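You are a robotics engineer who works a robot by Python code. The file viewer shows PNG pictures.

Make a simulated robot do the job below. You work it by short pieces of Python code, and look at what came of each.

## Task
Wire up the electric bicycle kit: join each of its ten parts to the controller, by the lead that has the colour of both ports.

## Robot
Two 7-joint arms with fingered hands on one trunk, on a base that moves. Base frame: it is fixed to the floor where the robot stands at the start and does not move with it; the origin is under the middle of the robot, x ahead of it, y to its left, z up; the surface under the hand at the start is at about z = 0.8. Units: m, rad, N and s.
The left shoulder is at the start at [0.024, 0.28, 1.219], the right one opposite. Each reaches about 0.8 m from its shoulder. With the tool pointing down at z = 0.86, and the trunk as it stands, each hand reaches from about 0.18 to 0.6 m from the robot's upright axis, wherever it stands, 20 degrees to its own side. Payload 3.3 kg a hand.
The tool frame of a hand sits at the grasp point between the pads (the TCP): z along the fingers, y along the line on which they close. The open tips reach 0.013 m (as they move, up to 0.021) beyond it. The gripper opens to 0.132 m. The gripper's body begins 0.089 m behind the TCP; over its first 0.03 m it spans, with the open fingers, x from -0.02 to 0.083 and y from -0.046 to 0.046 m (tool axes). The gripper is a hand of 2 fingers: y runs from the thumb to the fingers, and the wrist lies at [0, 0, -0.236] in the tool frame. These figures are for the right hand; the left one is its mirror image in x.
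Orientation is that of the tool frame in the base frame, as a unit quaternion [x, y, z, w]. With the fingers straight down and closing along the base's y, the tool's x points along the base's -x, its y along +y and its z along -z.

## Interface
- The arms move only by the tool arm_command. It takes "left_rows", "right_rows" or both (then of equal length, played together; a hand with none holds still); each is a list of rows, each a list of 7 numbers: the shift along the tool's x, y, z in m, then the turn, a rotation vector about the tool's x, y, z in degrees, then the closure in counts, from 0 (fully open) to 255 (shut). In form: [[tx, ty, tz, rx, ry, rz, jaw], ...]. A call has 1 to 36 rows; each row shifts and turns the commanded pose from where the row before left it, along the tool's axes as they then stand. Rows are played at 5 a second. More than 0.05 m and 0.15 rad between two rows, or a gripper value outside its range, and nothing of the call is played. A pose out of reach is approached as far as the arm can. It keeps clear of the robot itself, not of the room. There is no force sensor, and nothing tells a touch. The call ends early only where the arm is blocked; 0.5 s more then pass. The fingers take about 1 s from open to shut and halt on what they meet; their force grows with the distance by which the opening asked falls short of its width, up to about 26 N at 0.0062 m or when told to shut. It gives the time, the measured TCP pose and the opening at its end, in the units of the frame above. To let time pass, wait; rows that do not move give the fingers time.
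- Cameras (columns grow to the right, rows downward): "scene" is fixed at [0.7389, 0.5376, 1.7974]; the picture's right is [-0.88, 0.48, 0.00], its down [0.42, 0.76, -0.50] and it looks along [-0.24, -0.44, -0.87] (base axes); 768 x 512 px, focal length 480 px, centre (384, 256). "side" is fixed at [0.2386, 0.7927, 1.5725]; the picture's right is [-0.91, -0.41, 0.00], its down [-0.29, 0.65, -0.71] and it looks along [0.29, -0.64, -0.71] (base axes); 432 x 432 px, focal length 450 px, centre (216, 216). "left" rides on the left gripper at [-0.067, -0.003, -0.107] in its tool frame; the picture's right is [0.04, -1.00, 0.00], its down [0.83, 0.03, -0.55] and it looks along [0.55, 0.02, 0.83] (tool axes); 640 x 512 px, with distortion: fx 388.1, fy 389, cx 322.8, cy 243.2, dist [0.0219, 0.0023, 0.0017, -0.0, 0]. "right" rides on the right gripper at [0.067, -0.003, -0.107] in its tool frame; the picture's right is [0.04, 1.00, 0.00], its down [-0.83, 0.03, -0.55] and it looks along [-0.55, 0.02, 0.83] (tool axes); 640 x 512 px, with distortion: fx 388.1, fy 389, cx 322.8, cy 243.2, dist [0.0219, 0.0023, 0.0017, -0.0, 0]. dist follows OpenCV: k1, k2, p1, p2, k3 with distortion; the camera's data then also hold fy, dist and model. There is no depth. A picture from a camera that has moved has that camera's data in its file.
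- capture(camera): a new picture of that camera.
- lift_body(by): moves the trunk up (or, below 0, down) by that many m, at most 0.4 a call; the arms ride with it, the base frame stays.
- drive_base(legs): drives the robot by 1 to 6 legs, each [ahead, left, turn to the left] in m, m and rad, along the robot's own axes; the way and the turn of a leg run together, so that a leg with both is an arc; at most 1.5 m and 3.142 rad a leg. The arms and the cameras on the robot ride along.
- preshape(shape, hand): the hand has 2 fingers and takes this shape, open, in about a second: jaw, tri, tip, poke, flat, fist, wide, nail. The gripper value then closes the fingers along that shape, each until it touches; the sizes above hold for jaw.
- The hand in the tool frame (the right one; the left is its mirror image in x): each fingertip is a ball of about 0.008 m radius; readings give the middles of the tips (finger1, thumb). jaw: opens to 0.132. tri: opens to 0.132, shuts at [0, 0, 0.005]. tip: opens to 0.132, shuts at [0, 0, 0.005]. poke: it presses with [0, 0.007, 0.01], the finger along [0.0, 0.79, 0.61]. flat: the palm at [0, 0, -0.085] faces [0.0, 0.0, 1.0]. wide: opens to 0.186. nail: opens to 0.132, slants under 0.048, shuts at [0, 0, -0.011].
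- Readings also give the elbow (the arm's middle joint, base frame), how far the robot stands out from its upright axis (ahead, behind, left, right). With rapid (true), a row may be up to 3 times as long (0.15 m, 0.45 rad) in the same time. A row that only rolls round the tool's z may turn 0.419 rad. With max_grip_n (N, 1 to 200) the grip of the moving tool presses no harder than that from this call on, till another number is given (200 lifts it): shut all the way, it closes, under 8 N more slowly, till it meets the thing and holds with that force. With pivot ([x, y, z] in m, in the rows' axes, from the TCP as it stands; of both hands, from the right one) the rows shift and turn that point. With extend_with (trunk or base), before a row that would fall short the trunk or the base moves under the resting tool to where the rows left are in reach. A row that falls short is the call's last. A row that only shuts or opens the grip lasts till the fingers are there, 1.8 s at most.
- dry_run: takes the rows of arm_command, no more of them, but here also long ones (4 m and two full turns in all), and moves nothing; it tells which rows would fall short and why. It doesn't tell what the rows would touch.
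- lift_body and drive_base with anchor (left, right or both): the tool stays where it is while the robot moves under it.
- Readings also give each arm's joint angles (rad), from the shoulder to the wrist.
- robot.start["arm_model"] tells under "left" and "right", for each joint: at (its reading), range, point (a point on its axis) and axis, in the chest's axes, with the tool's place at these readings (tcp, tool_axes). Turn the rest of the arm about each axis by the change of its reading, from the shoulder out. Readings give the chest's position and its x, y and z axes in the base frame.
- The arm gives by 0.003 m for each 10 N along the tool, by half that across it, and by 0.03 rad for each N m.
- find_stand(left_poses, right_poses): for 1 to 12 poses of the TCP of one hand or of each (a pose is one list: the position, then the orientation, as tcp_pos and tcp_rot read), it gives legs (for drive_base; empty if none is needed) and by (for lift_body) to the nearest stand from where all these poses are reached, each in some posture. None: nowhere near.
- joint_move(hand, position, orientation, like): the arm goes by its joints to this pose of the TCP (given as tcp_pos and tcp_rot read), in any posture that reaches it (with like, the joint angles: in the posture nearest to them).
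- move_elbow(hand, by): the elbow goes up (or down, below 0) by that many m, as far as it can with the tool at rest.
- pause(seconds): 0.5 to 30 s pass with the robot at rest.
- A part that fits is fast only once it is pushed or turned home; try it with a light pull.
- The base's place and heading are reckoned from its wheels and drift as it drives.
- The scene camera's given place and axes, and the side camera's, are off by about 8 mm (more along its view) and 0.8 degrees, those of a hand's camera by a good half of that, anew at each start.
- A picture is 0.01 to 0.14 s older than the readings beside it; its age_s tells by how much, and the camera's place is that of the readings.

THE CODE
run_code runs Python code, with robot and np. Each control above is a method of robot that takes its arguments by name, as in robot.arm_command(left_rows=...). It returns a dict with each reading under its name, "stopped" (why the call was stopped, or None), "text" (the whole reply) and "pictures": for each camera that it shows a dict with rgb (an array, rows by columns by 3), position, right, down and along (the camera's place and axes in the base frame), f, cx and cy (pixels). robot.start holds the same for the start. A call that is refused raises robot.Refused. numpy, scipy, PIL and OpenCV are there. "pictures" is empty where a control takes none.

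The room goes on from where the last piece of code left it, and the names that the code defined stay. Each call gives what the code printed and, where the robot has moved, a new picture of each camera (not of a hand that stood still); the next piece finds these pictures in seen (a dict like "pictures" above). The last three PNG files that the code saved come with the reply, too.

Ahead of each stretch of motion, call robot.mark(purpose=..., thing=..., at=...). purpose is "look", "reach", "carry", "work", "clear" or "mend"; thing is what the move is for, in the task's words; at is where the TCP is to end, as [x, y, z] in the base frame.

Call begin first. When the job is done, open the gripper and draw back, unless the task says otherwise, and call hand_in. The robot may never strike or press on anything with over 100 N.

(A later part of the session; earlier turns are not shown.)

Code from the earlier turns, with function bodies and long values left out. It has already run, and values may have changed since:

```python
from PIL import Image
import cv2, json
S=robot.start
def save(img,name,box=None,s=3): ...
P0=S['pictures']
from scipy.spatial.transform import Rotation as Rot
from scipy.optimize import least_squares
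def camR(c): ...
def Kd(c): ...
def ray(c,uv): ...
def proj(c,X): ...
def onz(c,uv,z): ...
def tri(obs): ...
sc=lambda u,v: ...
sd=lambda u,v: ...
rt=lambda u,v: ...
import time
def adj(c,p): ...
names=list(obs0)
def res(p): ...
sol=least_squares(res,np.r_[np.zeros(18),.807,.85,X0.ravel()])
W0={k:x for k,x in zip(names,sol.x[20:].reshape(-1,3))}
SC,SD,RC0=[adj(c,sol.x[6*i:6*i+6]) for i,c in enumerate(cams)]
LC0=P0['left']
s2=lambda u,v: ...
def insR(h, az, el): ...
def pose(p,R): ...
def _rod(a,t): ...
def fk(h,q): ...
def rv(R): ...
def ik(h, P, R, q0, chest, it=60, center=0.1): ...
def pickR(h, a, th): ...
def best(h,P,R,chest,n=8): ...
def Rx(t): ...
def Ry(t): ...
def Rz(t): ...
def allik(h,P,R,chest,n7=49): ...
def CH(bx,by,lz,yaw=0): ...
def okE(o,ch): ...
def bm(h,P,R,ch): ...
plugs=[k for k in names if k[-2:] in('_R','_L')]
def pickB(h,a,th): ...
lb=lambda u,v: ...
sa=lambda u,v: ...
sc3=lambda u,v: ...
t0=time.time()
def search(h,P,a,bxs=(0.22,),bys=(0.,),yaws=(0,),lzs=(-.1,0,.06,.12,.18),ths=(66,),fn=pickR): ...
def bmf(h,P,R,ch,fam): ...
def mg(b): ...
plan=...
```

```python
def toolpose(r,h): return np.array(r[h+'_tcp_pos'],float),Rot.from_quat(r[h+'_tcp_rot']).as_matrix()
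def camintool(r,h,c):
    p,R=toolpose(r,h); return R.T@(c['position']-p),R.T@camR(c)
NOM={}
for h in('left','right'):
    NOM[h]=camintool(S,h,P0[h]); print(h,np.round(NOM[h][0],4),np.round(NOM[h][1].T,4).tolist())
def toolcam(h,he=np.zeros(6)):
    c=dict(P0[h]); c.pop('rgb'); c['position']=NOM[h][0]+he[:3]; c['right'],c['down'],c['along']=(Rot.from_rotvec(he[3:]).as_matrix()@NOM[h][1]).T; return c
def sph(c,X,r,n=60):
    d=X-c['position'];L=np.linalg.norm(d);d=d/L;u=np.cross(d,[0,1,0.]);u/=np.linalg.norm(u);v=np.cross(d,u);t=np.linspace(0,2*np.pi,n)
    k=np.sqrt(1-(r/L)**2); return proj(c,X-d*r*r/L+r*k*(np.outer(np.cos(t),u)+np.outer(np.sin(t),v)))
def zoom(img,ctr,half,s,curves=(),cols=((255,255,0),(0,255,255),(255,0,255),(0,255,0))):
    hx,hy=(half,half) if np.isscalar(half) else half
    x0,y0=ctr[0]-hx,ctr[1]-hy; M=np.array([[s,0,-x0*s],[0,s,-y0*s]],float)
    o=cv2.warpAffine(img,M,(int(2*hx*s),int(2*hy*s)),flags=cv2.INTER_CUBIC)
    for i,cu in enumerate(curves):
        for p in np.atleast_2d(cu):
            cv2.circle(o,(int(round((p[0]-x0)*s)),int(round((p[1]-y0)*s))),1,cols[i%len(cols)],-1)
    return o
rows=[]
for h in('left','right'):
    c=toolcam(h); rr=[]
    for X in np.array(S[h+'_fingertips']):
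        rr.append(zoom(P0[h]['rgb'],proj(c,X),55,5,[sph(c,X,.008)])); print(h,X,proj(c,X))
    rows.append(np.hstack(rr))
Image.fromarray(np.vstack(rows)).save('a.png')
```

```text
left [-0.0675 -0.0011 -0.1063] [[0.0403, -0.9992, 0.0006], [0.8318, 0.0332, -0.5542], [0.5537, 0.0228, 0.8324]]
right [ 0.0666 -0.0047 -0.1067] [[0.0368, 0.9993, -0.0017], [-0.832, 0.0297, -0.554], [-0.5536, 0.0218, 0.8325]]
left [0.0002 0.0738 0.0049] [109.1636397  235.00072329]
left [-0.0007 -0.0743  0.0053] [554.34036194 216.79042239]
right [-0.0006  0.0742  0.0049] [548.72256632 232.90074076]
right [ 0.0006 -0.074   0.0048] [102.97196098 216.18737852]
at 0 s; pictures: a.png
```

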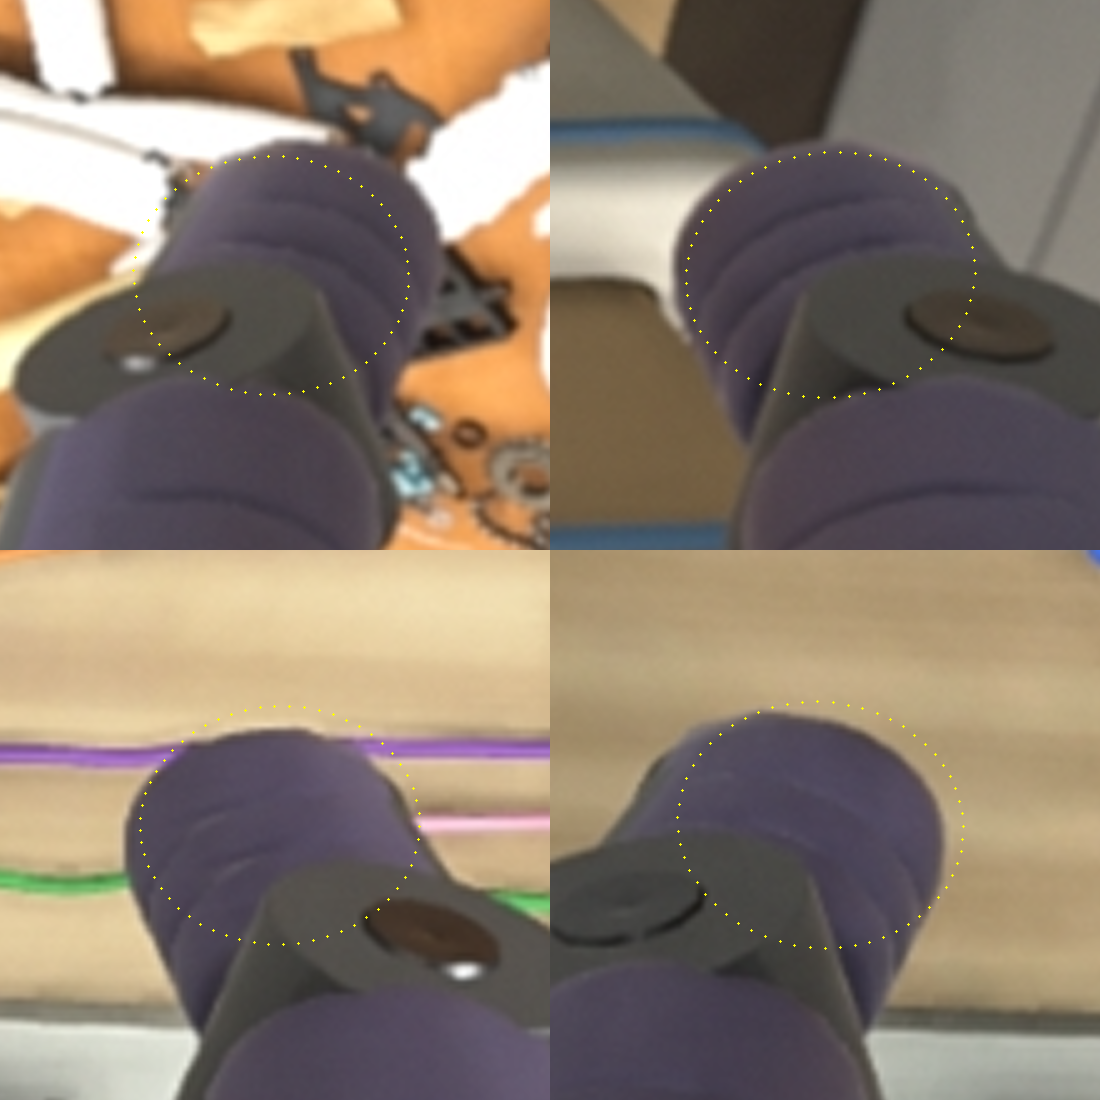

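```python
for yw in(0,.1,.2):
  for lz in(-.08,-.04,0,.04):
    ch=CH(.225,0,lz,yw)
    print('yaw',yw,'lz',lz,'pickR',mg(bmf('left',W0['pink_R'],pickR('left',[0,-1],66),ch,'U')),
      'C',[mg(bmf('left',W0['c_pink']+[0,0,.015],insR('left',az,24),ch,'U')) for az in(-15,-25,-35)],
      'pickL',[mg(bmf('right',np.array(p+[.811]),pickR('right',a,64),ch,'U')) for p,a in(([.57,.12],[-.1,1]),([.58,.16],[-.2,1]),([.595,.2],[-.35,1]))],
      'P',[mg(bmf('right',W0['p_pink']+[0,0,.015],insR('right',az,26),ch,'U')) for az in(15,25)])
```

```text
yaw 0 lz -0.08 pickR 0.44 C ['0.43', '0.47', '0.30'] pickL ['0.25', '0.04', ' -- '] P ['0.41', '0.30']
yaw 0 lz -0.04 pickR 0.49 C ['0.39', '0.36', '0.20'] pickL ['0.24', '0.01', ' -- '] P ['0.36', '0.21']
yaw 0 lz 0 pickR 0.52 C ['0.33', '0.25', '0.11'] pickL ['0.22', ' -- ', ' -- '] P ['0.30', '0.20']
yaw 0 lz 0.04 pickR 0.60 C ['0.29', '0.19', '0.10'] pickL ['0.18', ' -- ', ' -- '] P ['0.28', '0.20']
yaw 0.1 lz -0.08 pickR 0.59 C ['0.33', '0.39', '0.30'] pickL ['0.38', '0.20', ' -- '] P ['0.41', '0.24']
yaw 0.1 lz -0.04 pickR 0.59 C ['0.30', '0.32', '0.20'] pickL ['0.37', '0.18', ' -- '] P ['0.33', '0.20']
yaw 0.1 lz 0 pickR 0.62 C ['0.25', '0.27', '0.16'] pickL ['0.36', '0.15', ' -- '] P ['0.30', '0.17']
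yaw 0.1 lz 0.04 pickR 0.67 C ['0.20', '0.20', '0.10'] pickL ['0.33', '0.10', ' -- '] P ['0.24', '0.14']
yaw 0.2 lz -0.08 pickR 0.51 C ['0.24', '0.30', '0.30'] pickL ['0.49', '0.35', '0.12'] P ['0.40', '0.20']
yaw 0.2 lz -0.04 pickR 0.53 C ['0.20', '0.25', '0.22'] pickL ['0.50', '0.34', '0.09'] P ['0.30', '0.11']
yaw 0.2 lz 0 pickR 0.56 C ['0.16', '0.20', '0.19'] pickL ['0.48', '0.32', '0.03'] P ['0.22', '0.10']
yaw 0.2 lz 0.04 pickR 0.58 C ['0.11', '0.17', '0.10'] pickL ['0.47', '0.28', ' -- '] P ['0.20', '0.10']
at 0 s; pictures: none, as the robot has not moved
```

```python
from scipy.interpolate import CubicSpline, PchipInterpolator
from scipy.spatial.transform import RotationSpline, Slerp
LOG=[]; ST={'r':S,'epoch':0,'grip':{'left':0,'right':0}}
def log(r,tag=''):
    ST['r']=r if 'left_tcp_pos' in r else ST['r']
    for n,c in r.get('pictures',{}).items():
        LOG.append(dict(cam=n,c=c,r={k:v for k,v in ST['r'].items() if k not in('pictures','arm_model')},epoch=ST['epoch'],tag=tag))
log(S,'start')
def show(r=None):
    r=r or ST['r']
    for h in('left','right'):
        print(h,np.round(r[h+'_tcp_pos'],4).tolist(),'w',r[h+'_width'],'q',r[h+'_joint angles'],'el',np.round(r[h+'_elbow'],2).tolist())
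    print('t',r['t'],'stopped',r['stopped'],'base',r['robot x, y, heading'])
robot.mark(purpose='reach',thing='pink lead',at=[0.559,0.142,0.812])
r=robot.drive_base(legs=[[0.225,-0.017,0.15]]); ST['epoch']=1; log(r,'drive'); print(r['text'])
```

```text
t: 3.7
left_tcp_pos: [0.5284, 0.2556, 1.0794]
left_tcp_rot: [-0.068, 0.998, 0.0, -0.001]
left_width: 0.1322
left_shape: jaw
left_fingertips: [[0.0002, 0.0738, 0.0049], [-0.0007, -0.0743, 0.0053]]
left_joint angles: [2.255, 0.489, -1.799, 1.927, -1.461, 0.576, -1.74]
left_elbow: [0.3943, 0.419, 1.3789]
right_tcp_pos: [0.6115, -0.0764, 1.1014]
right_tcp_rot: [-0.069, 0.998, -0.001, -0.001]
right_width: 0.1319
right_shape: jaw
right_fingertips: [[-0.0006, 0.0742, 0.0049], [0.0006, -0.074, 0.0048]]
right_joint angles: [2.278, 0.159, -1.861, 1.536, -1.44, 0.681, 1.319]
right_elbow: [0.4993, -0.2628, 1.3974]
trunk travel left (down, up): [-0.5, 0.261]
robot x, y, heading: [0.2114, -0.0001, 0.131]
stands out: [0.443, 0.301, 0.456, 0.362]
chest position: [0.2166, -0.0008, 1.2181]
chest axes: [[0.9904, 0.1362, -0.0234], [-0.1363, 0.9907, -0.0005], [0.0231, 0.0037, 0.9997]]
stopped in leg 1: the robot was blocked; the commanded pose is now the measured one
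at 4 s; pictures: scene, right, left, side
```

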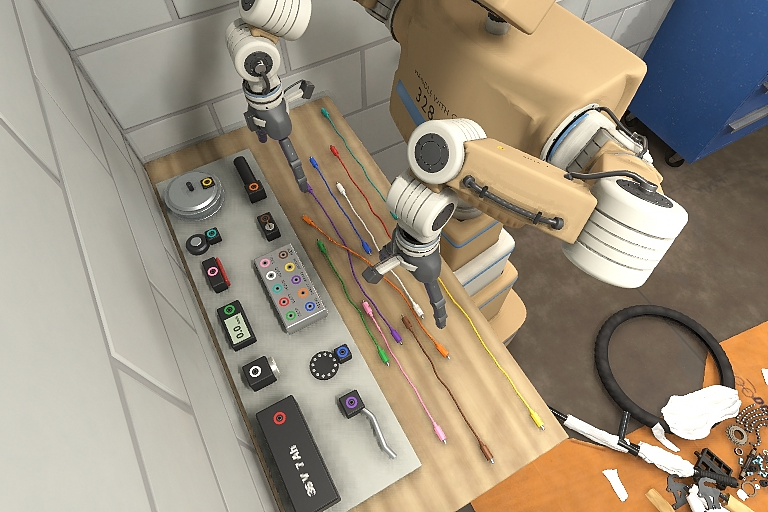

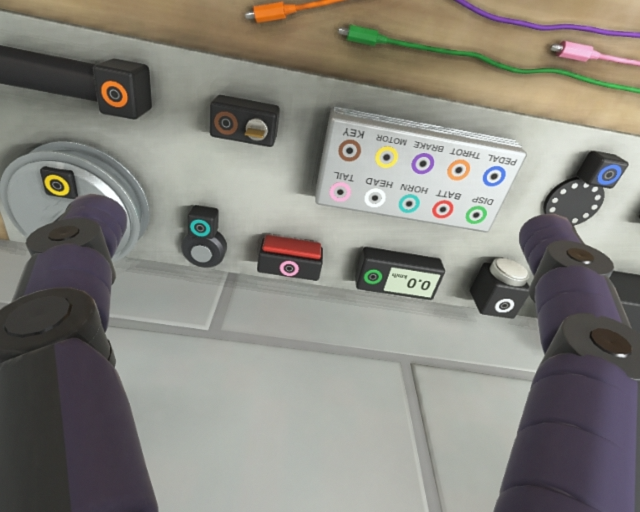

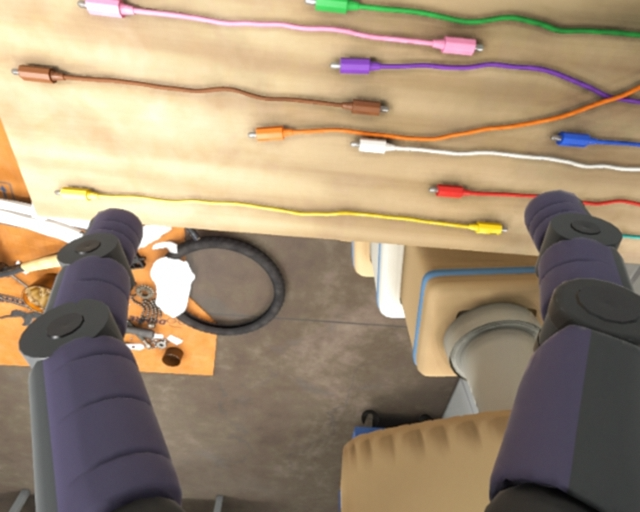

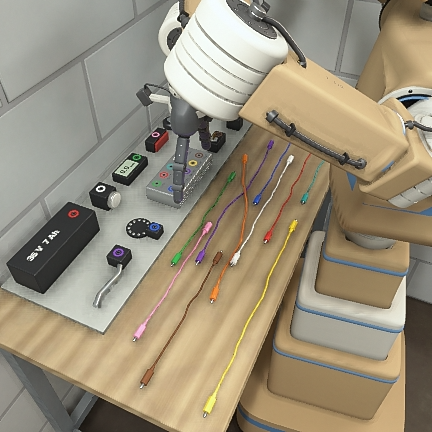

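```python
P1=r['pictures']
a=P0['scene']['rgb'].astype(float);b=P1['scene']['rgb'].astype(float)
for nm,box in dict(kit=(160,240,340,510),tablecorner=(420,400,570,510),floor=(590,300,768,510)).items():
    x0,y0,x1,y1=box; print(nm,cv2.phaseCorrelate(a[y0:y1,x0:x1].mean(2),b[y0:y1,x0:x1].mean(2)))
save(P1['side']['rgb'],'a.png',(200,120,432,432),4)
save(P1['left']['rgb'],'b.png',(320,180,640,512),3)
```

```text
Traceback (most recent call last):
  File "code16", line 3, in <module>
    a=P0['scene']['rgb'].astype(float);b=P1['scene']['rgb'].astype(float)
                                         ~~^^^^^^^^^
KeyError: 'scene'
at 4 s; pictures: none, as the robot has not moved
```

```python
def logseen(tag=''):
    for n,c in seen.items():
        if not any(l['c'] is c for l in LOG[-12:]):
            LOG.append(dict(cam=n,c=c,r={k:v for k,v in ST['r'].items() if k not in('pictures','arm_model')},epoch=ST['epoch'],tag=tag))
logseen('drive'); P1=dict(seen); print(list(P1),list(r['pictures']))
a=P0['scene']['rgb'].astype(float);b=P1['scene']['rgb'].astype(float)
for nm,box in dict(kit=(160,240,340,510),tablecorner=(420,400,570,510),floor=(590,300,768,510)).items():
    x0,y0,x1,y1=box; print(nm,cv2.phaseCorrelate(a[y0:y1,x0:x1].mean(2),b[y0:y1,x0:x1].mean(2)))
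save(P1['side']['rgb'],'a.png',(200,120,432,432),4)
save(P1['left']['rgb'],'b.png',(320,180,640,512),3)
for h in('left','right'):
    t,R=camintool(ST['r'],h,P1[h]); print(h,np.round(t,4),np.round(R.T,4).tolist())
```

```text
['scene', 'right', 'left', 'side'] []
kit ((0.00362538522942657, 0.0044673327256248285), 0.9606673388413007)
tablecorner ((0.00395188425218862, 0.006811566170149774), 1.0005754872581896)
floor ((-0.005904744555721209, -0.01198305317922177), 0.9975672646017689)
left [-0.0656 -0.0007 -0.1056] [[0.0396, -0.9992, 0.0001], [0.8327, 0.033, -0.5528], [0.5524, 0.0219, 0.8333]]
right [ 0.0683 -0.0023 -0.1097] [[0.0391, 0.9992, 0.0022], [-0.8336, 0.0339, -0.5514], [-0.551, 0.0197, 0.8342]]
at 4 s; pictures: a.png, b.png
```

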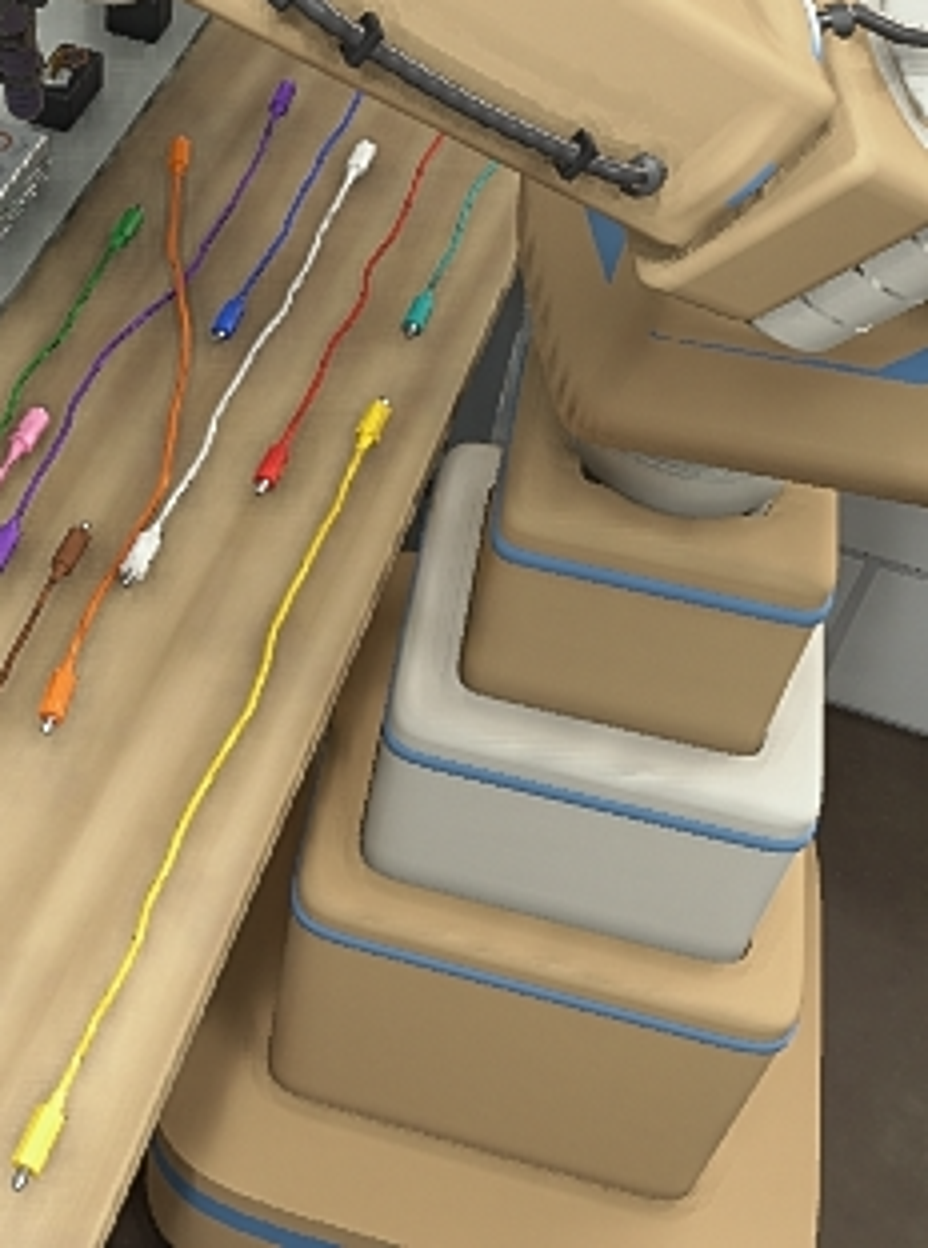

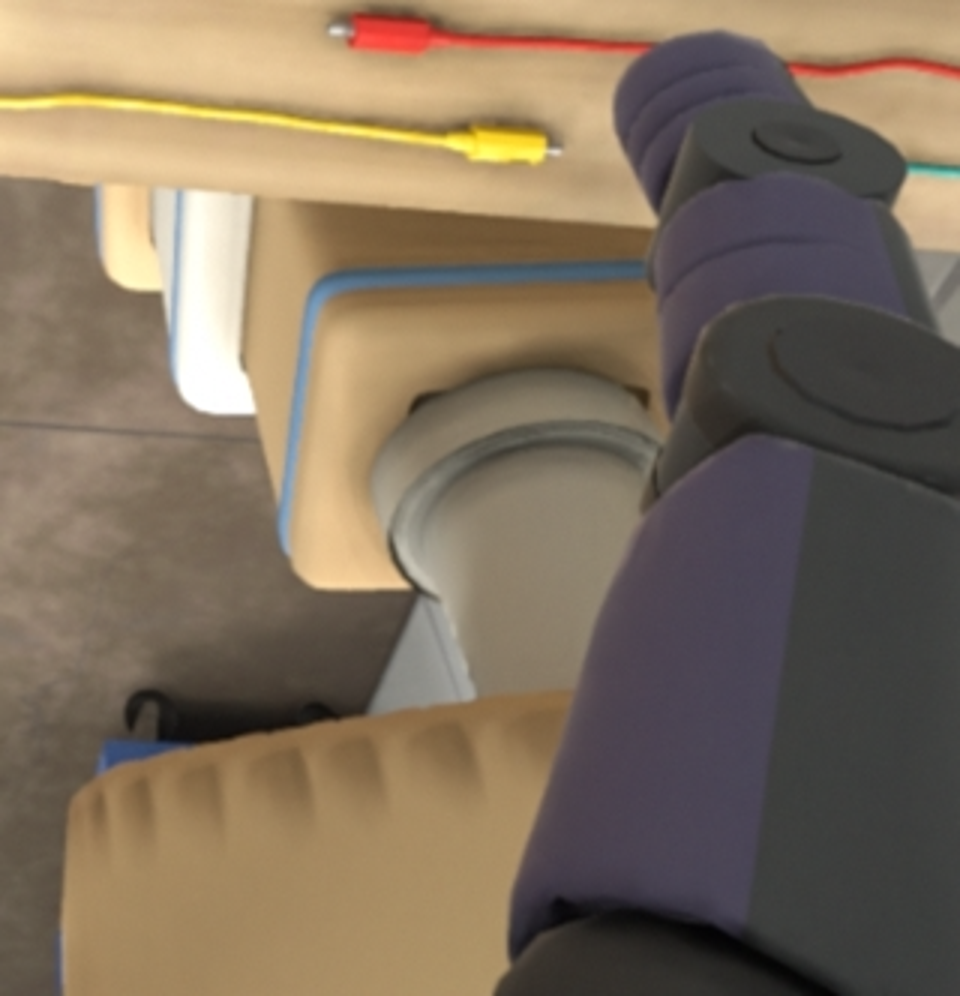

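```python
def topview(c,X,half=0.016,n=161,img=None):
    g=np.linspace(-half,half,n); yy,xx=np.meshgrid(-g,-g)   # up = +x, right = -y
    pts=np.c_[X[0]+xx.ravel(),X[1]+yy.ravel(),np.full(n*n,X[2])]
    uv=proj(c,pts).reshape(n,n,2).astype(np.float32)
    return cv2.remap(c['rgb'] if img is None else img,uv[...,0],uv[...,1],cv2.INTER_CUBIC)
ports=[k for k in names if k[:2] in('c_','p_')]
RC1=adj(P1['right'],sol.x[12:18])
t=[topview(RC1,W0[k],0.02,240) for k in ports]
Image.fromarray(np.vstack([np.hstack(t[i:i+5]) for i in range(0,20,5)])).save('a.png')
save(P1['right']['rgb'],'b.png',(190,0,560,310),3.5)
```

```text
at 4 s; pictures: a.png, b.png
```

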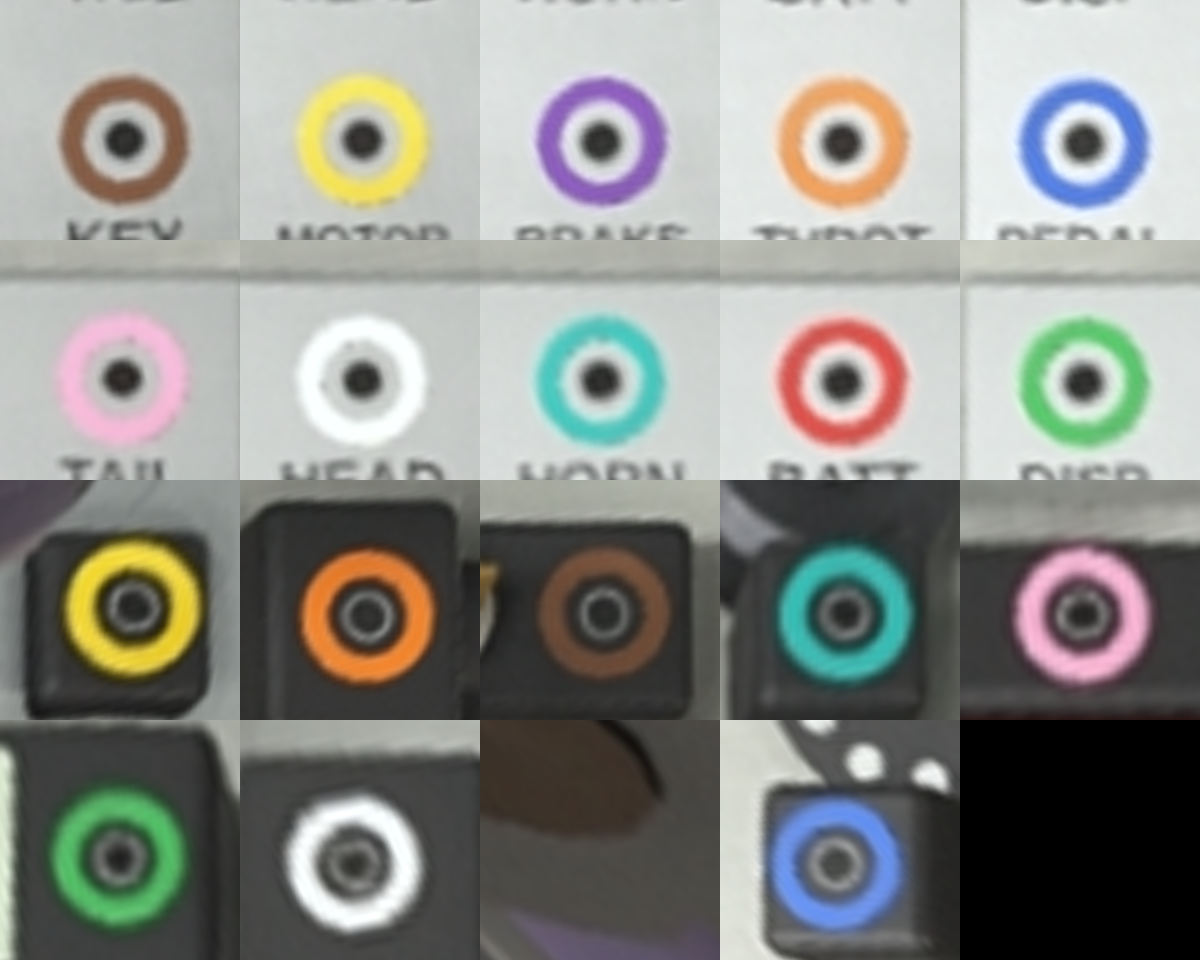

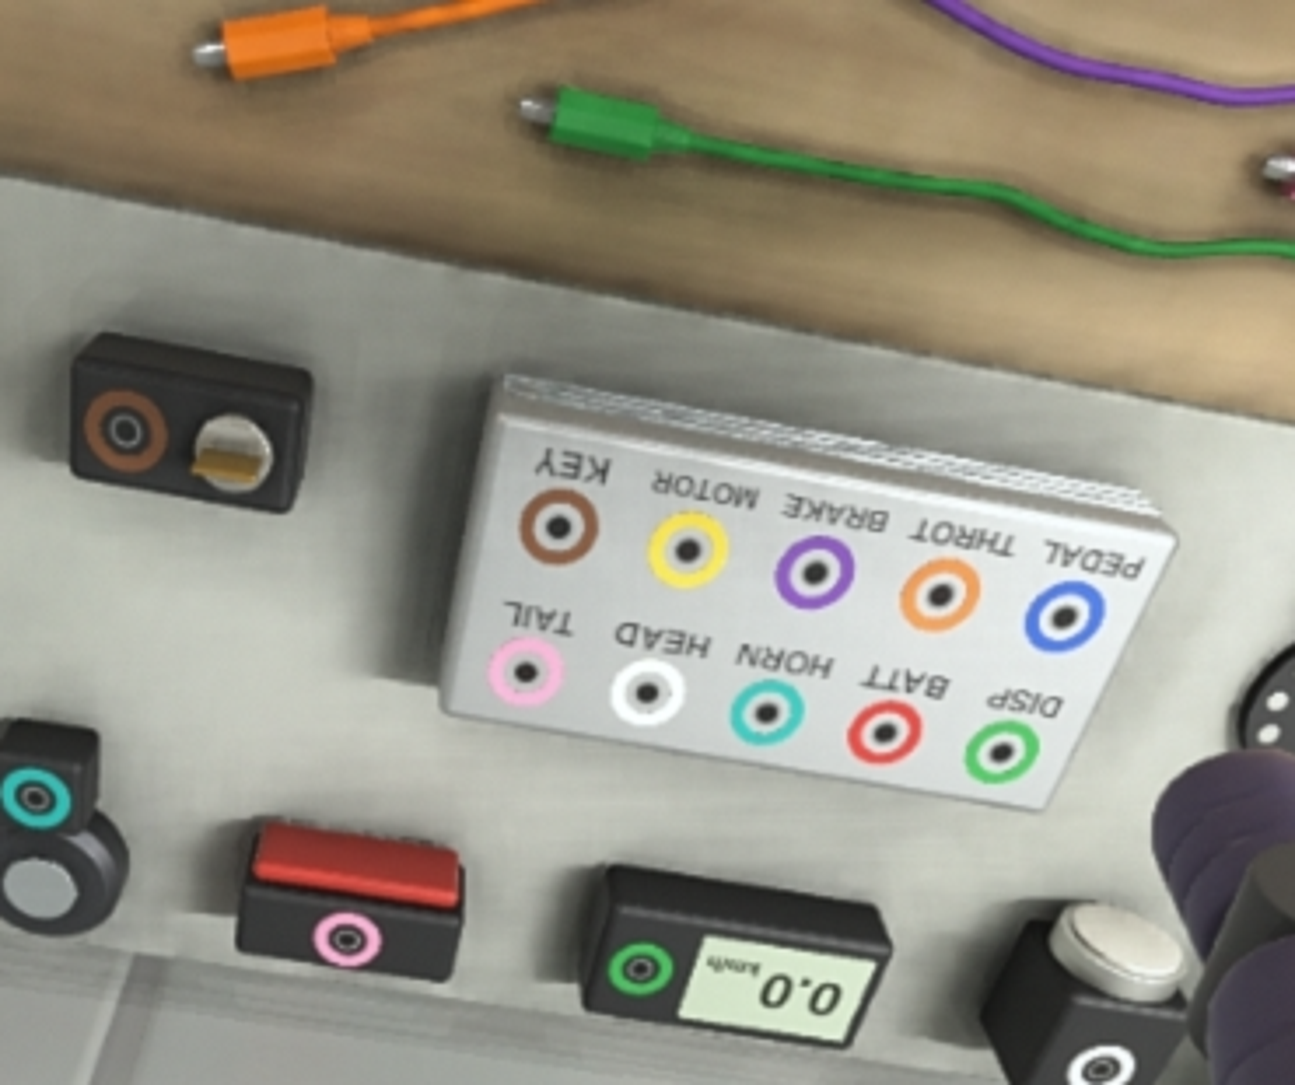

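```python
from scipy.ndimage import map_coordinates, gaussian_filter
def samp(img,uv):
    uv=np.asarray(uv,np.float32); sh=uv.shape[:-1]; u=uv.reshape(-1,2); out=np.empty((len(u),img.shape[2]),np.float32)
    for i in range(0,len(u),30000):
        w=u[i:i+30000]; out[i:i+30000]=cv2.remap(img,w[None,:,0].copy(),w[None,:,1].copy(),cv2.INTER_CUBIC,borderMode=cv2.BORDER_REPLICATE)[0].reshape(len(w),-1)
    return out.reshape(*sh,-1)
def fproj(c,X):
    X=np.asarray(X,float); Xc=(X-c['position'])@np.array([c['right'],c['down'],c['along']]).T
    x=Xc[...,0]/Xc[...,2];y=Xc[...,1]/Xc[...,2]
    if 'dist' in c:
        k1,k2,p1,p2,k3=c['dist']; r2=x*x+y*y; g=1+k1*r2+k2*r2*r2
        x,y=x*g+2*p1*x*y+p2*(r2+2*x*x),y*g+p1*(r2+2*y*y)+2*p2*x*y
    return np.stack([c['f']*x+c['cx'],c.get('fy',c['f'])*y+c['cy']],-1)
TH=np.linspace(0,2*np.pi,72,endpoint=False); DIR=np.c_[np.cos(TH),np.sin(TH),0*TH]
def findring(c,X,search=0.007,img=None):
    img=(c['rgb'] if img is None else img).astype(np.float32); H,Wd=img.shape[:2]
    X=np.array(X,float)
    if (X-c['position'])@c['along']<0.03: return None
    u=fproj(c,X)
    if not(4<u[0]<Wd-4 and 4<u[1]<H-4): return None
    g=np.arange(-search,search+1e-9,0.0007); C=X+np.stack(np.meshgrid(g,g,[0.]),-1).reshape(-1,3)
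    s=lambda r:samp(img,fproj(c,C[:,None]+r*DIR[::2]))
    a,b,d=s(.009),s(.0128),s(.0057); med=np.median(a,1,keepdims=True)
    w=np.exp(-(np.linalg.norm(a-med,axis=2)/35)**2)
    sc_=(w*np.minimum(np.minimum(np.linalg.norm(a-b,axis=2),np.linalg.norm(a-d,axis=2)),70)).mean(1)
    X1=C[np.argmax(sc_)].copy(); col=med[np.argmax(sc_),0]
    for it in range(3):
        E=[];
        for R0,sg in((.011,1),(.007,-1)):
            rr=R0+sg*np.linspace(-.0018,.0018,37); uv=fproj(c,X1+rr[None,:,None]*DIR[:,None]); pr=samp(img,uv)
            ins=(uv[...,0].min(1)>1)&(uv[...,0].max(1)<Wd-2)&(uv[...,1].min(1)>1)&(uv[...,1].max(1)<H-2)
            i0,i1=pr[:,:4].mean(1),pr[:,-4:].mean(1); dv=i1-i0; nn=np.linalg.norm(dv,axis=1)
            t=np.clip(((pr-i0[:,None])*dv[:,None]).sum(2)/(nn**2+1e-6)[:,None],0,1)
            re=rr[0]+(rr[-1]-rr[0])*(1-t.mean(1))
            ok=ins&(nn>22)&(np.linalg.norm(i0-col,axis=1)<45)
            if ok.sum()>8:
                mo=np.median(i1[ok],0); ok&=np.linalg.norm(i1-mo,axis=1)<50
            E.append((re,ok,R0))
        A=np.vstack([np.c_[DIR[ok,:2],np.full(ok.sum(),R0/.011),np.full(ok.sum(),1. if R0>.01 else -1.)] for re,ok,R0 in E]); y=np.concatenate([re[ok]-R0 for re,ok,R0 in E])
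        if len(y)<30: return None
        A=np.vstack([A,[0,0,.5,0],[0,0,0,.5]]); y=np.r_[y,0,0]; w=np.ones(len(y))
        for k in range(8):
            p=np.linalg.lstsq(A*w[:,None],y*w,rcond=None)[0]; e=y-A@p; w=1/np.sqrt(1+(e/.00015)**2)
        X1[:2]+=p[:2]
    return dict(X=X1,uv=fproj(c,X1),n=int((np.abs(e)<.0003).sum()-2),scale=1+p[2]/.011,bleed=p[3],rms=float(np.median(np.abs(e))),col=col)
def orth(c):
    c=dict(c); c['right'],c['down'],c['along']=camR(c).T; return c
for nm,c in(('R0',RC0),('R1',RC1),('scene',SC),('side',SD)):
    print(nm)
    for k in ports:
        f=findring(c,W0[k],0.006 if nm[0]=='R' else .003)
        if f: print('  ',k,np.round((f['X']-W0[k])[:2]*1000,1),f['n'],round(f['scale'],3),round(f['bleed']*1000,2),round(f['rms']*1000,2))
```

```text
R0
   c_brown [ 0.  -0.3] 143 0.977 -0.04 0.07
   c_yellow [0.3 0. ] 143 0.979 0.14 0.07
   c_purple [-0.   0.1] 141 0.981 -0.02 0.07
   c_orange [-0.  -0.2] 141 0.982 0.21 0.05
   c_blue [ 0.1 -0.3] 140 0.98 -0.02 0.05
   c_pink [0.3 0.1] 138 0.983 0.08 0.08
   c_white [0.1 0. ] 141 0.986 0.14 0.07
   c_teal [0.2 0.2] 144 0.987 0.11 0.08
   c_red [-0.  -0.2] 143 0.985 -0.0 0.06
   c_green [ 0.1 -0.3] 143 0.985 0.08 0.09
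   p_yellow [ 0.7 -0.3] 134 0.984 0.16 0.08
   p_orange [0.1 0.4] 143 0.985 0.16 0.07
   p_brown [0.3 0.3] 135 0.992 0.0 0.07
   p_teal [0.4 0.2] 141 0.996 0.08 0.07
   p_pink [0.7 0.1] 129 0.99 0.12 0.06
   p_green [1.  0.8] 142 0.993 0.11 0.06
   p_white [1.5 2. ] 52 1.002 0.13 0.04
R1
   c_brown [-3.4 -0.8] 144 0.974 -0.0 0.05
   c_yellow [-3.5 -0.5] 144 0.981 0.06 0.02
   c_purple [-3.7 -0.3] 144 0.977 -0.05 0.05
   c_orange [-3.9 -0.5] 144 0.977 0.06 0.05
   c_blue [-4.  -0.7] 144 0.975 -0.02 0.05
   c_pink [-3.1 -0.3] 139 0.982 0.02 0.07
   c_white [-3.5 -0.3] 140 0.973 0.06 0.08
   c_teal [-3.6 -0.2] 144 0.978 -0.01 0.05
   c_red [-3.8 -0.4] 144 0.975 -0.07 0.04
   c_green [-3.9 -0.7] 143 0.976 0.0 0.06
   p_yellow [-1.3 -2.2] 142 0.98 0.24 0.06
   p_orange [-2.8 -1.3] 144 0.977 0.21 0.04
   p_brown [-2.2 -0.7] 144 0.977 0.07 0.06
   p_teal [-2.4 -0.9] 144 0.982 0.19 0.04
   p_pink [-2.6 -0.5] 137 0.984 0.18 0.05
   p_green [-3.   0.3] 142 0.983 0.1 0.06
   p_white [-4.  1.] 144 0.979 0.22 0.09
   p_blue [-4.1  0.7] 126 0.981 0.05 0.08
scene
   c_brown [-0.1 -0.3] 127 0.978 -0.07 0.14
   c_yellow [-0.2 -0. ] 131 0.985 0.04 0.12
   c_purple [ 0.1 -0.1] 136 0.98 -0.05 0.11
   c_orange [ 0.1 -0.2] 141 0.989 0.2 0.08
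   c_blue [-0.  -0.6] 129 0.979 -0.12 0.12
   c_pink [-0.2 -0.2] 121 0.98 0.16 0.12
   c_white [-0.  -0.2] 116 0.976 0.12 0.11
   c_teal [ 0.  -0.1] 130 0.983 0.05 0.1
   c_red [ 0.1 -0.3] 132 0.979 -0.15 0.12
   c_green [-0.  -0.7] 129 0.976 -0.01 0.12
   p_yellow [ 0.2 -0.9] 97 0.995 0.09 0.09
   p_orange [-0.5  0. ] 113 0.988 0.1 0.09
   p_brown [0.5 0.7] 111 0.991 -0.06 0.15
   p_teal [-0.  -0.2] 92 0.988 -0.01 0.12
   p_pink [ 0.2 -0.4] 110 0.99 0.16 0.07
   p_green [ 0.4 -0.1] 109 0.987 0.03 0.14
   p_white [-0.5 -0.4] 82 0.984 0.17 0.16
   p_red [ 0.5 -0.1] 135 0.976 0.16 0.12
   p_blue [0.2 0.5] 107 0.992 0.04 0.11
   p_purple [-0.1  0.2] 126 0.979 -0.02 0.12
side
   c_brown [-0.1  0.6] 121 0.999 0.04 0.13
   c_yellow [0.2 0. ] 120 0.979 0.21 0.09
   c_purple [0.2 0.6] 110 0.994 0.07 0.11
   c_orange [ 0.3 -0.4] 113 0.979 0.25 0.13
   c_blue [0.3 0. ] 103 0.978 0.03 0.15
   c_pink [0.4 0.4] 122 0.971 0.29 0.08
   c_white [0.4 0.3] 121 0.981 0.26 0.06
   c_teal [-0.  -0.6] 75 0.96 0.51 0.1
   c_red [ 0.8 -0.1] 112 0.994 -0.05 0.09
   c_green [0.4 0.5] 72 0.987 0.15 0.11
   p_yellow [ 0.5 -0.5] 67 0.968 0.34 0.08
   p_orange [ 0.3 -0.1] 97 0.971 0.33 0.11
   p_brown [0.8 1.2] 77 0.997 -0.04 0.11
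   p_teal [ 0.4 -0.4] 103 0.981 0.28 0.08
   p_pink [0.2 0.5] 71 0.984 0.23 0.06
   p_green [0.4 0.9] 124 0.99 0.15 0.08
   p_white [ 0.1 -0.2] 72 0.989 0.27 0.06
   p_red [-0.2  0.5] 130 0.993 0.11 0.09
   p_blue [0.6 0.3] 101 0.995 0.04 0.13
   p_purple [-0.9  0.8] 129 0.993 0.02 0.12
at 4 s; pictures: none, as the robot has not moved
```

```python
from scipy.sparse import lil_matrix
CAL=dict(W={k:W0[k].copy() for k in ports},he={'left':np.zeros(6),'right':np.zeros(6)},fix={'scene':sol.x[:6].copy(),'side':sol.x[6:12].copy()},ep={0:np.zeros(3),1:np.zeros(3)})
REF=1  # world = reading frame of this epoch
def epT(e,ep=None):
    d=(ep or CAL['ep'])[e]; R=_rod([0,0,1.],d[2]); c=np.array([.21,0,0]); return R,c-R@c+[d[0],d[1],0]
def camW(l,he=None,ep=None,nz=None,fix=None):
    c=dict(l['c'])
    if l['cam'] in('scene','side'): return adj(c,(fix or CAL['fix'])[l['cam']])
    h=(he or CAL['he'])[l['cam']]; R=camR(c); p=np.array(c['position'])+R@h[:3]; R=R@cv2.Rodrigues(h[3:].copy())[0]
    nz=l.get('nz',np.zeros(6)) if nz is None else nz
    p=p+nz[:3]; R=cv2.Rodrigues(nz[3:].copy())[0]@R
    Re,te=epT(l['epoch'],ep); c['position']=Re@p+te; c['right'],c['down'],c['along']=(Re@R).T; return c
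def detect(l,search=.007,skip=()):
    c=camW(l); l['rings']={}
    for k in ports:
        if k in skip: continue
        f=findring(c,CAL['W'][k],search if l['cam'] in('left','right') else .003)
        if f and f['n']>(95 if l['cam'] in('left','right') else 85) and .94<f['scale']<1.02: l['rings'][k]=(f['uv'],f['n'])
    return l['rings']
for l in LOG:
    if l['cam'] in('left','right') or l['tag']=='start': print(l['cam'],l['tag'],len(detect(l,.009)))
OCT=np.array([[np.cos(a),np.sin(a)] for a in np.pi/8+np.arange(8)*np.pi/4])/np.cos(np.pi/8)
CIR=np.array([[np.cos(a),np.sin(a)] for a in np.arange(16)*np.pi/8])
DIM=dict(D=.0137,L=.025,pin=.009,pr=.0025)
def plugverts(C,R,D=None,L=None):
    D=D or DIM['D'];L=L or DIM['L']
    ring=lambda P,r,z:C+np.c_[P*r,np.full(len(P),z)]@R.T
    return (np.vstack([ring(OCT,D/2,L/2),ring(OCT,D/2,-L/2)]),np.vstack([ring(CIR,.0042,-L/2),ring(CIR,.0024,-L/2-.011),ring(CIR,.002,-L/2-.02)]),
      np.vstack([ring(CIR,DIM['pr'],L/2),ring(CIR,DIM['pr'],L/2+DIM['pin']-.002),ring(CIR,DIM['pr']*.6,L/2+DIM['pin']-.0004)]))
def hullpts(uv,step=1.2):
    idx=cv2.convexHull(uv.astype(np.float32),returnPoints=False).ravel(); out=[]; cen=uv.mean(0)
    for a,b in zip(idx,np.roll(idx,-1)):
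        d=uv[b]-uv[a];Ln=np.linalg.norm(d)
        if Ln<.3: continue
        n=np.array([d[1],-d[0]])/Ln; n*=np.sign(n@(uv[a]-cen)); m=max(1,int(Ln/step))
        for t in(np.arange(m)+.5)/m: out.append((a,b,t,n[0],n[1]))
    return np.array(out)
def chroma(p):
    p=np.asarray(p,float)+12; s=p.sum(-1,keepdims=True); return np.concatenate([p/s,0.075*np.log(s)],-1)
def plugedges(c,img,C,R,D,L,rad,ref=None):
    B,Cn,Pn=[fproj(c,v) for v in plugverts(C,R,D,L)]; hp=hullpts(B); a,b=hp[:,0].astype(int),hp[:,1].astype(int); t=hp[:,2:3]; n=hp[:,3:5]
    p=B[a]*(1-t)+B[b]*t; keep=np.ones(len(p),bool)
    for o in(Cn,Pn):
        hh=cv2.convexHull(o.astype(np.float32)); keep&=np.array([cv2.pointPolygonTest(hh,(float(x),float(y)),True)<-1.5 for x,y in p])
    if ref is None: ref=np.median(samp(img,B.mean(0)+(p-B.mean(0))*.35),0)
    s=np.linspace(-rad,rad,int(rad*6)+1); pr=samp(img,p[:,None]+s[None,:,None]*n[:,None]); i0,i1=pr[:,:2].mean(1),pr[:,-2:].mean(1)
    cr=chroma(ref); d0=np.linalg.norm(chroma(i0)-cr,axis=1); d1=np.linalg.norm(chroma(i1)-cr,axis=1)
    sat=np.linalg.norm(cr[:3]-1/3); tol=max(.035,.38*sat)
    keep&=(d0<tol)&(d1>d0+.6*tol)&(p[:,0]>3)&(p[:,0]<img.shape[1]-4)&(p[:,1]>3)&(p[:,1]<img.shape[0]-4)
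    dv=i1-i0; tt=np.clip(((pr-i0[:,None])*dv[:,None]).sum(2)/((dv**2).sum(1)+1e-6)[:,None],0,1); off=-rad+2*rad*(1-tt.mean(1))
    keep&=np.linalg.norm(dv,axis=1)>20
    return a[keep],b[keep],t[keep],n[keep],(p+off[:,None]*n)[keep],ref
def fitplug(cams_,C0,R0,sig,dims=False,rads=(6,4,3,2.5,2.5),ref=None,Rp=None):
    # sig: prior sd of shift (3) and turn (3) in the axes Rp (default: the plug's)
    Rp=R0 if Rp is None else Rp; x=np.zeros(8); sg=np.r_[sig,[.002,.003] if dims else [1e-6,1e-6]]
    un=lambda x:(C0+Rp@(x*sg)[:3],cv2.Rodrigues(Rp@(x*sg)[3:6])[0]@R0,DIM['D']+x[6]*sg[6],DIM['L']+x[7]*sg[7])
    imgs=[c['rgb'].astype(np.float32) for c in cams_]
    for rad in rads:
        Es=[plugedges(c,im,*un(x),rad,ref) for c,im in zip(cams_,imgs)]
        def f(x):
            V=plugverts(*un(x))[0]; r=[]
            for c,(a,b,t,n,q,_) in zip(cams_,Es):
                B=fproj(c,V); e=((B[a]*(1-t)+B[b]*t-q)*n).sum(1); k=rad/6; r.append(np.sign(e)*k*np.sqrt(np.log1p((e/k)**2))/1.0)
            return np.concatenate(r+[x])
        s=least_squares(f,x,diff_step=None); x=s.x
    C,R,D,L=un(x); e=s.fun[:-8]
    return dict(C=C,R=R,D=D,L=L,d=(x*sg)[:6],n=len(e),med=float(np.median(np.abs(e))) if len(e) else 9,E=Es,sd=np.sqrt(np.diag(np.linalg.inv(s.jac.T@s.jac)))[:6]*sg[:6])
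def outline(c,C,R,D=None,L=None,step=1.5):
    o=[]
    for v in plugverts(C,R,D,L):
        B=fproj(c,v); hp=hullpts(B,step); t=hp[:,2:3]; o.append(B[hp[:,0].astype(int)]*(1-t)+B[hp[:,1].astype(int)]*t)
    return np.vstack(o)
def flatR(a):
    a=np.array([a[0],a[1],0.]);a/=np.linalg.norm(a); u=np.array([0,0,1.]); return np.array([u,np.cross(a,u),a]).T
PL={k:dict(C=W0[k].copy(),R=flatR([0,1] if k[-1]=='L' else [0,-1])) for k in plugs}
PL['orange_R']['R']=flatR([.3,-1])
def findplug(c,k,C,R,rng=0.008):
    # coarse start: shift on the table that best fills the body with one strong colour
    img=c['rgb'].astype(np.float32); ref=np.array(COL[k.split('_')[0]],float); g=np.arange(-rng,rng+1e-9,.001); dd=np.stack(np.meshgrid(g,g,[0.]),-1).reshape(-1,3)
    loc=np.array([[0,y,z] for y in(-.0055,0,.0055) for z in np.linspace(-.011,.011,7)])@R.T
    d=np.linalg.norm(chroma(samp(img,fproj(c,C+dd[:,None]+loc)))-chroma(ref),axis=2); s=np.minimum(d,.15).mean(1)
    w=np.exp(-(s-s.min())/.002); return C+(dd*w[:,None]).sum(0)/w.sum()
COL=dict(pink=(240,150,185),green=(40,150,55),orange=(235,120,35),purple=(125,55,185),blue=(45,95,215),red=(205,45,42),teal=(30,150,135),yellow=(228,190,30),brown=(145,80,50),white=(245,243,238))
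tiles=[]
for l in LOG:
    if l['cam'] not in('left','right'): continue
    c=camW(l); l['plugs']={}
    for k in plugs:
        u=fproj(c,PL[k]['C'])
        if 22<u[0]<618 and 10<u[1]<200:
            C=findplug(c,k,PL[k]['C'],PL[k]['R']); f=fitplug([c],C,PL[k]['R'],[1e-5,.003,.003,.1,1e-4,1e-4],dims=True,rads=(4,3,2.5,2.5))
            print(l['cam'],l['tag'],k,np.round((f['C']-PL[k]['C'])*1000,1),'yaw %.1f'%np.degrees(f['d'][3]),'D %.1f L %.1f'%(f['D']*1e3,f['L']*1e3),f['n'],round(f['med'],2))
            if f['n']>25 and f['med']<.3: l['plugs'][k]=fproj(c,f['C'])
            tiles.append(zoom(c['rgb'],u,(32,18),4,[outline(c,f['C'],f['R'],f['D'],f['L'])]))
while len(tiles)%5: tiles.append(tiles[0]*0)
Image.fromarray(np.vstack([np.hstack(tiles[i:i+5]) for i in range(0,len(tiles),5)])).save('a.png')
```

```text
scene start 19
right start 16
left start 0
side start 14
right drive 18
left drive 0
right start teal_L [-1.7  2.6 -0. ] yaw -0.1 D 11.9 L 24.7 50 0.03
right start yellow_R [-1.3  4.3  0. ] yaw 0.2 D 12.0 L 23.7 49 0.05
right start red_R [-3.   6.1 -0. ] yaw -0.1 D 11.7 L 25.5 51 0.05
right start red_L [-0.6  0.5  0. ] yaw -0.2 D 14.0 L 25.8 3 0.06
right start white_R [-2.8  3.4 -0. ] yaw -0.2 D 11.2 L 25.1 41 0.04
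right start blue_R [-3.5  5.2 -0. ] yaw -0.1 D 11.4 L 25.1 41 0.06
right start blue_L [-1.5  2.1  0. ] yaw -1.0 D 11.2 L 25.4 40 0.05
left start yellow_R [2.8 1.8 0. ] yaw 0.4 D 11.9 L 24.8 59 0.05
right drive orange_R [-5.4  3.5 -0. ] yaw 1.4 D 12.1 L 25.8 47 0.03
right drive green_R [-4.9  3.8 -0. ] yaw -0.3 D 12.2 L 25.3 54 0.03
right drive pink_R [-4.2  6.   0. ] yaw -0.1 D 13.3 L 22.8 24 0.05
left drive yellow_L [ 5.1 -6.2  0. ] yaw 0.0 D 13.7 L 25.0 0 9
left drive red_L [ 6.8  0.2 -0. ] yaw 1.3 D 13.6 L 25.1 43 0.08
left drive white_L [ 2.8 -1.7 -0. ] yaw 0.4 D 11.4 L 25.1 43 0.05
left drive blue_L [ 2.9  4.1 -0. ] yaw 0.3 D 11.2 L 25.3 49 0.08
left drive purple_L [ 1.3 -2.3 -0. ] yaw 3.5 D 11.9 L 24.9 53 0.07
left drive orange_L [ 3.8 -5.7  0. ] yaw 8.9 D 13.9 L 24.0 22 0.12
left drive pink_R [ 2.   1.6 -0. ] yaw 0.3 D 13.4 L 24.4 29 0.06
left drive brown_R [ 3.5  0.7 -0. ] yaw 0.3 D 13.4 L 25.5 47 0.08
left drive brown_L [ 3.  -8.8 -0. ] yaw -0.4 D 13.4 L 24.4 3 0.07
at 4 s; pictures: a.png
```

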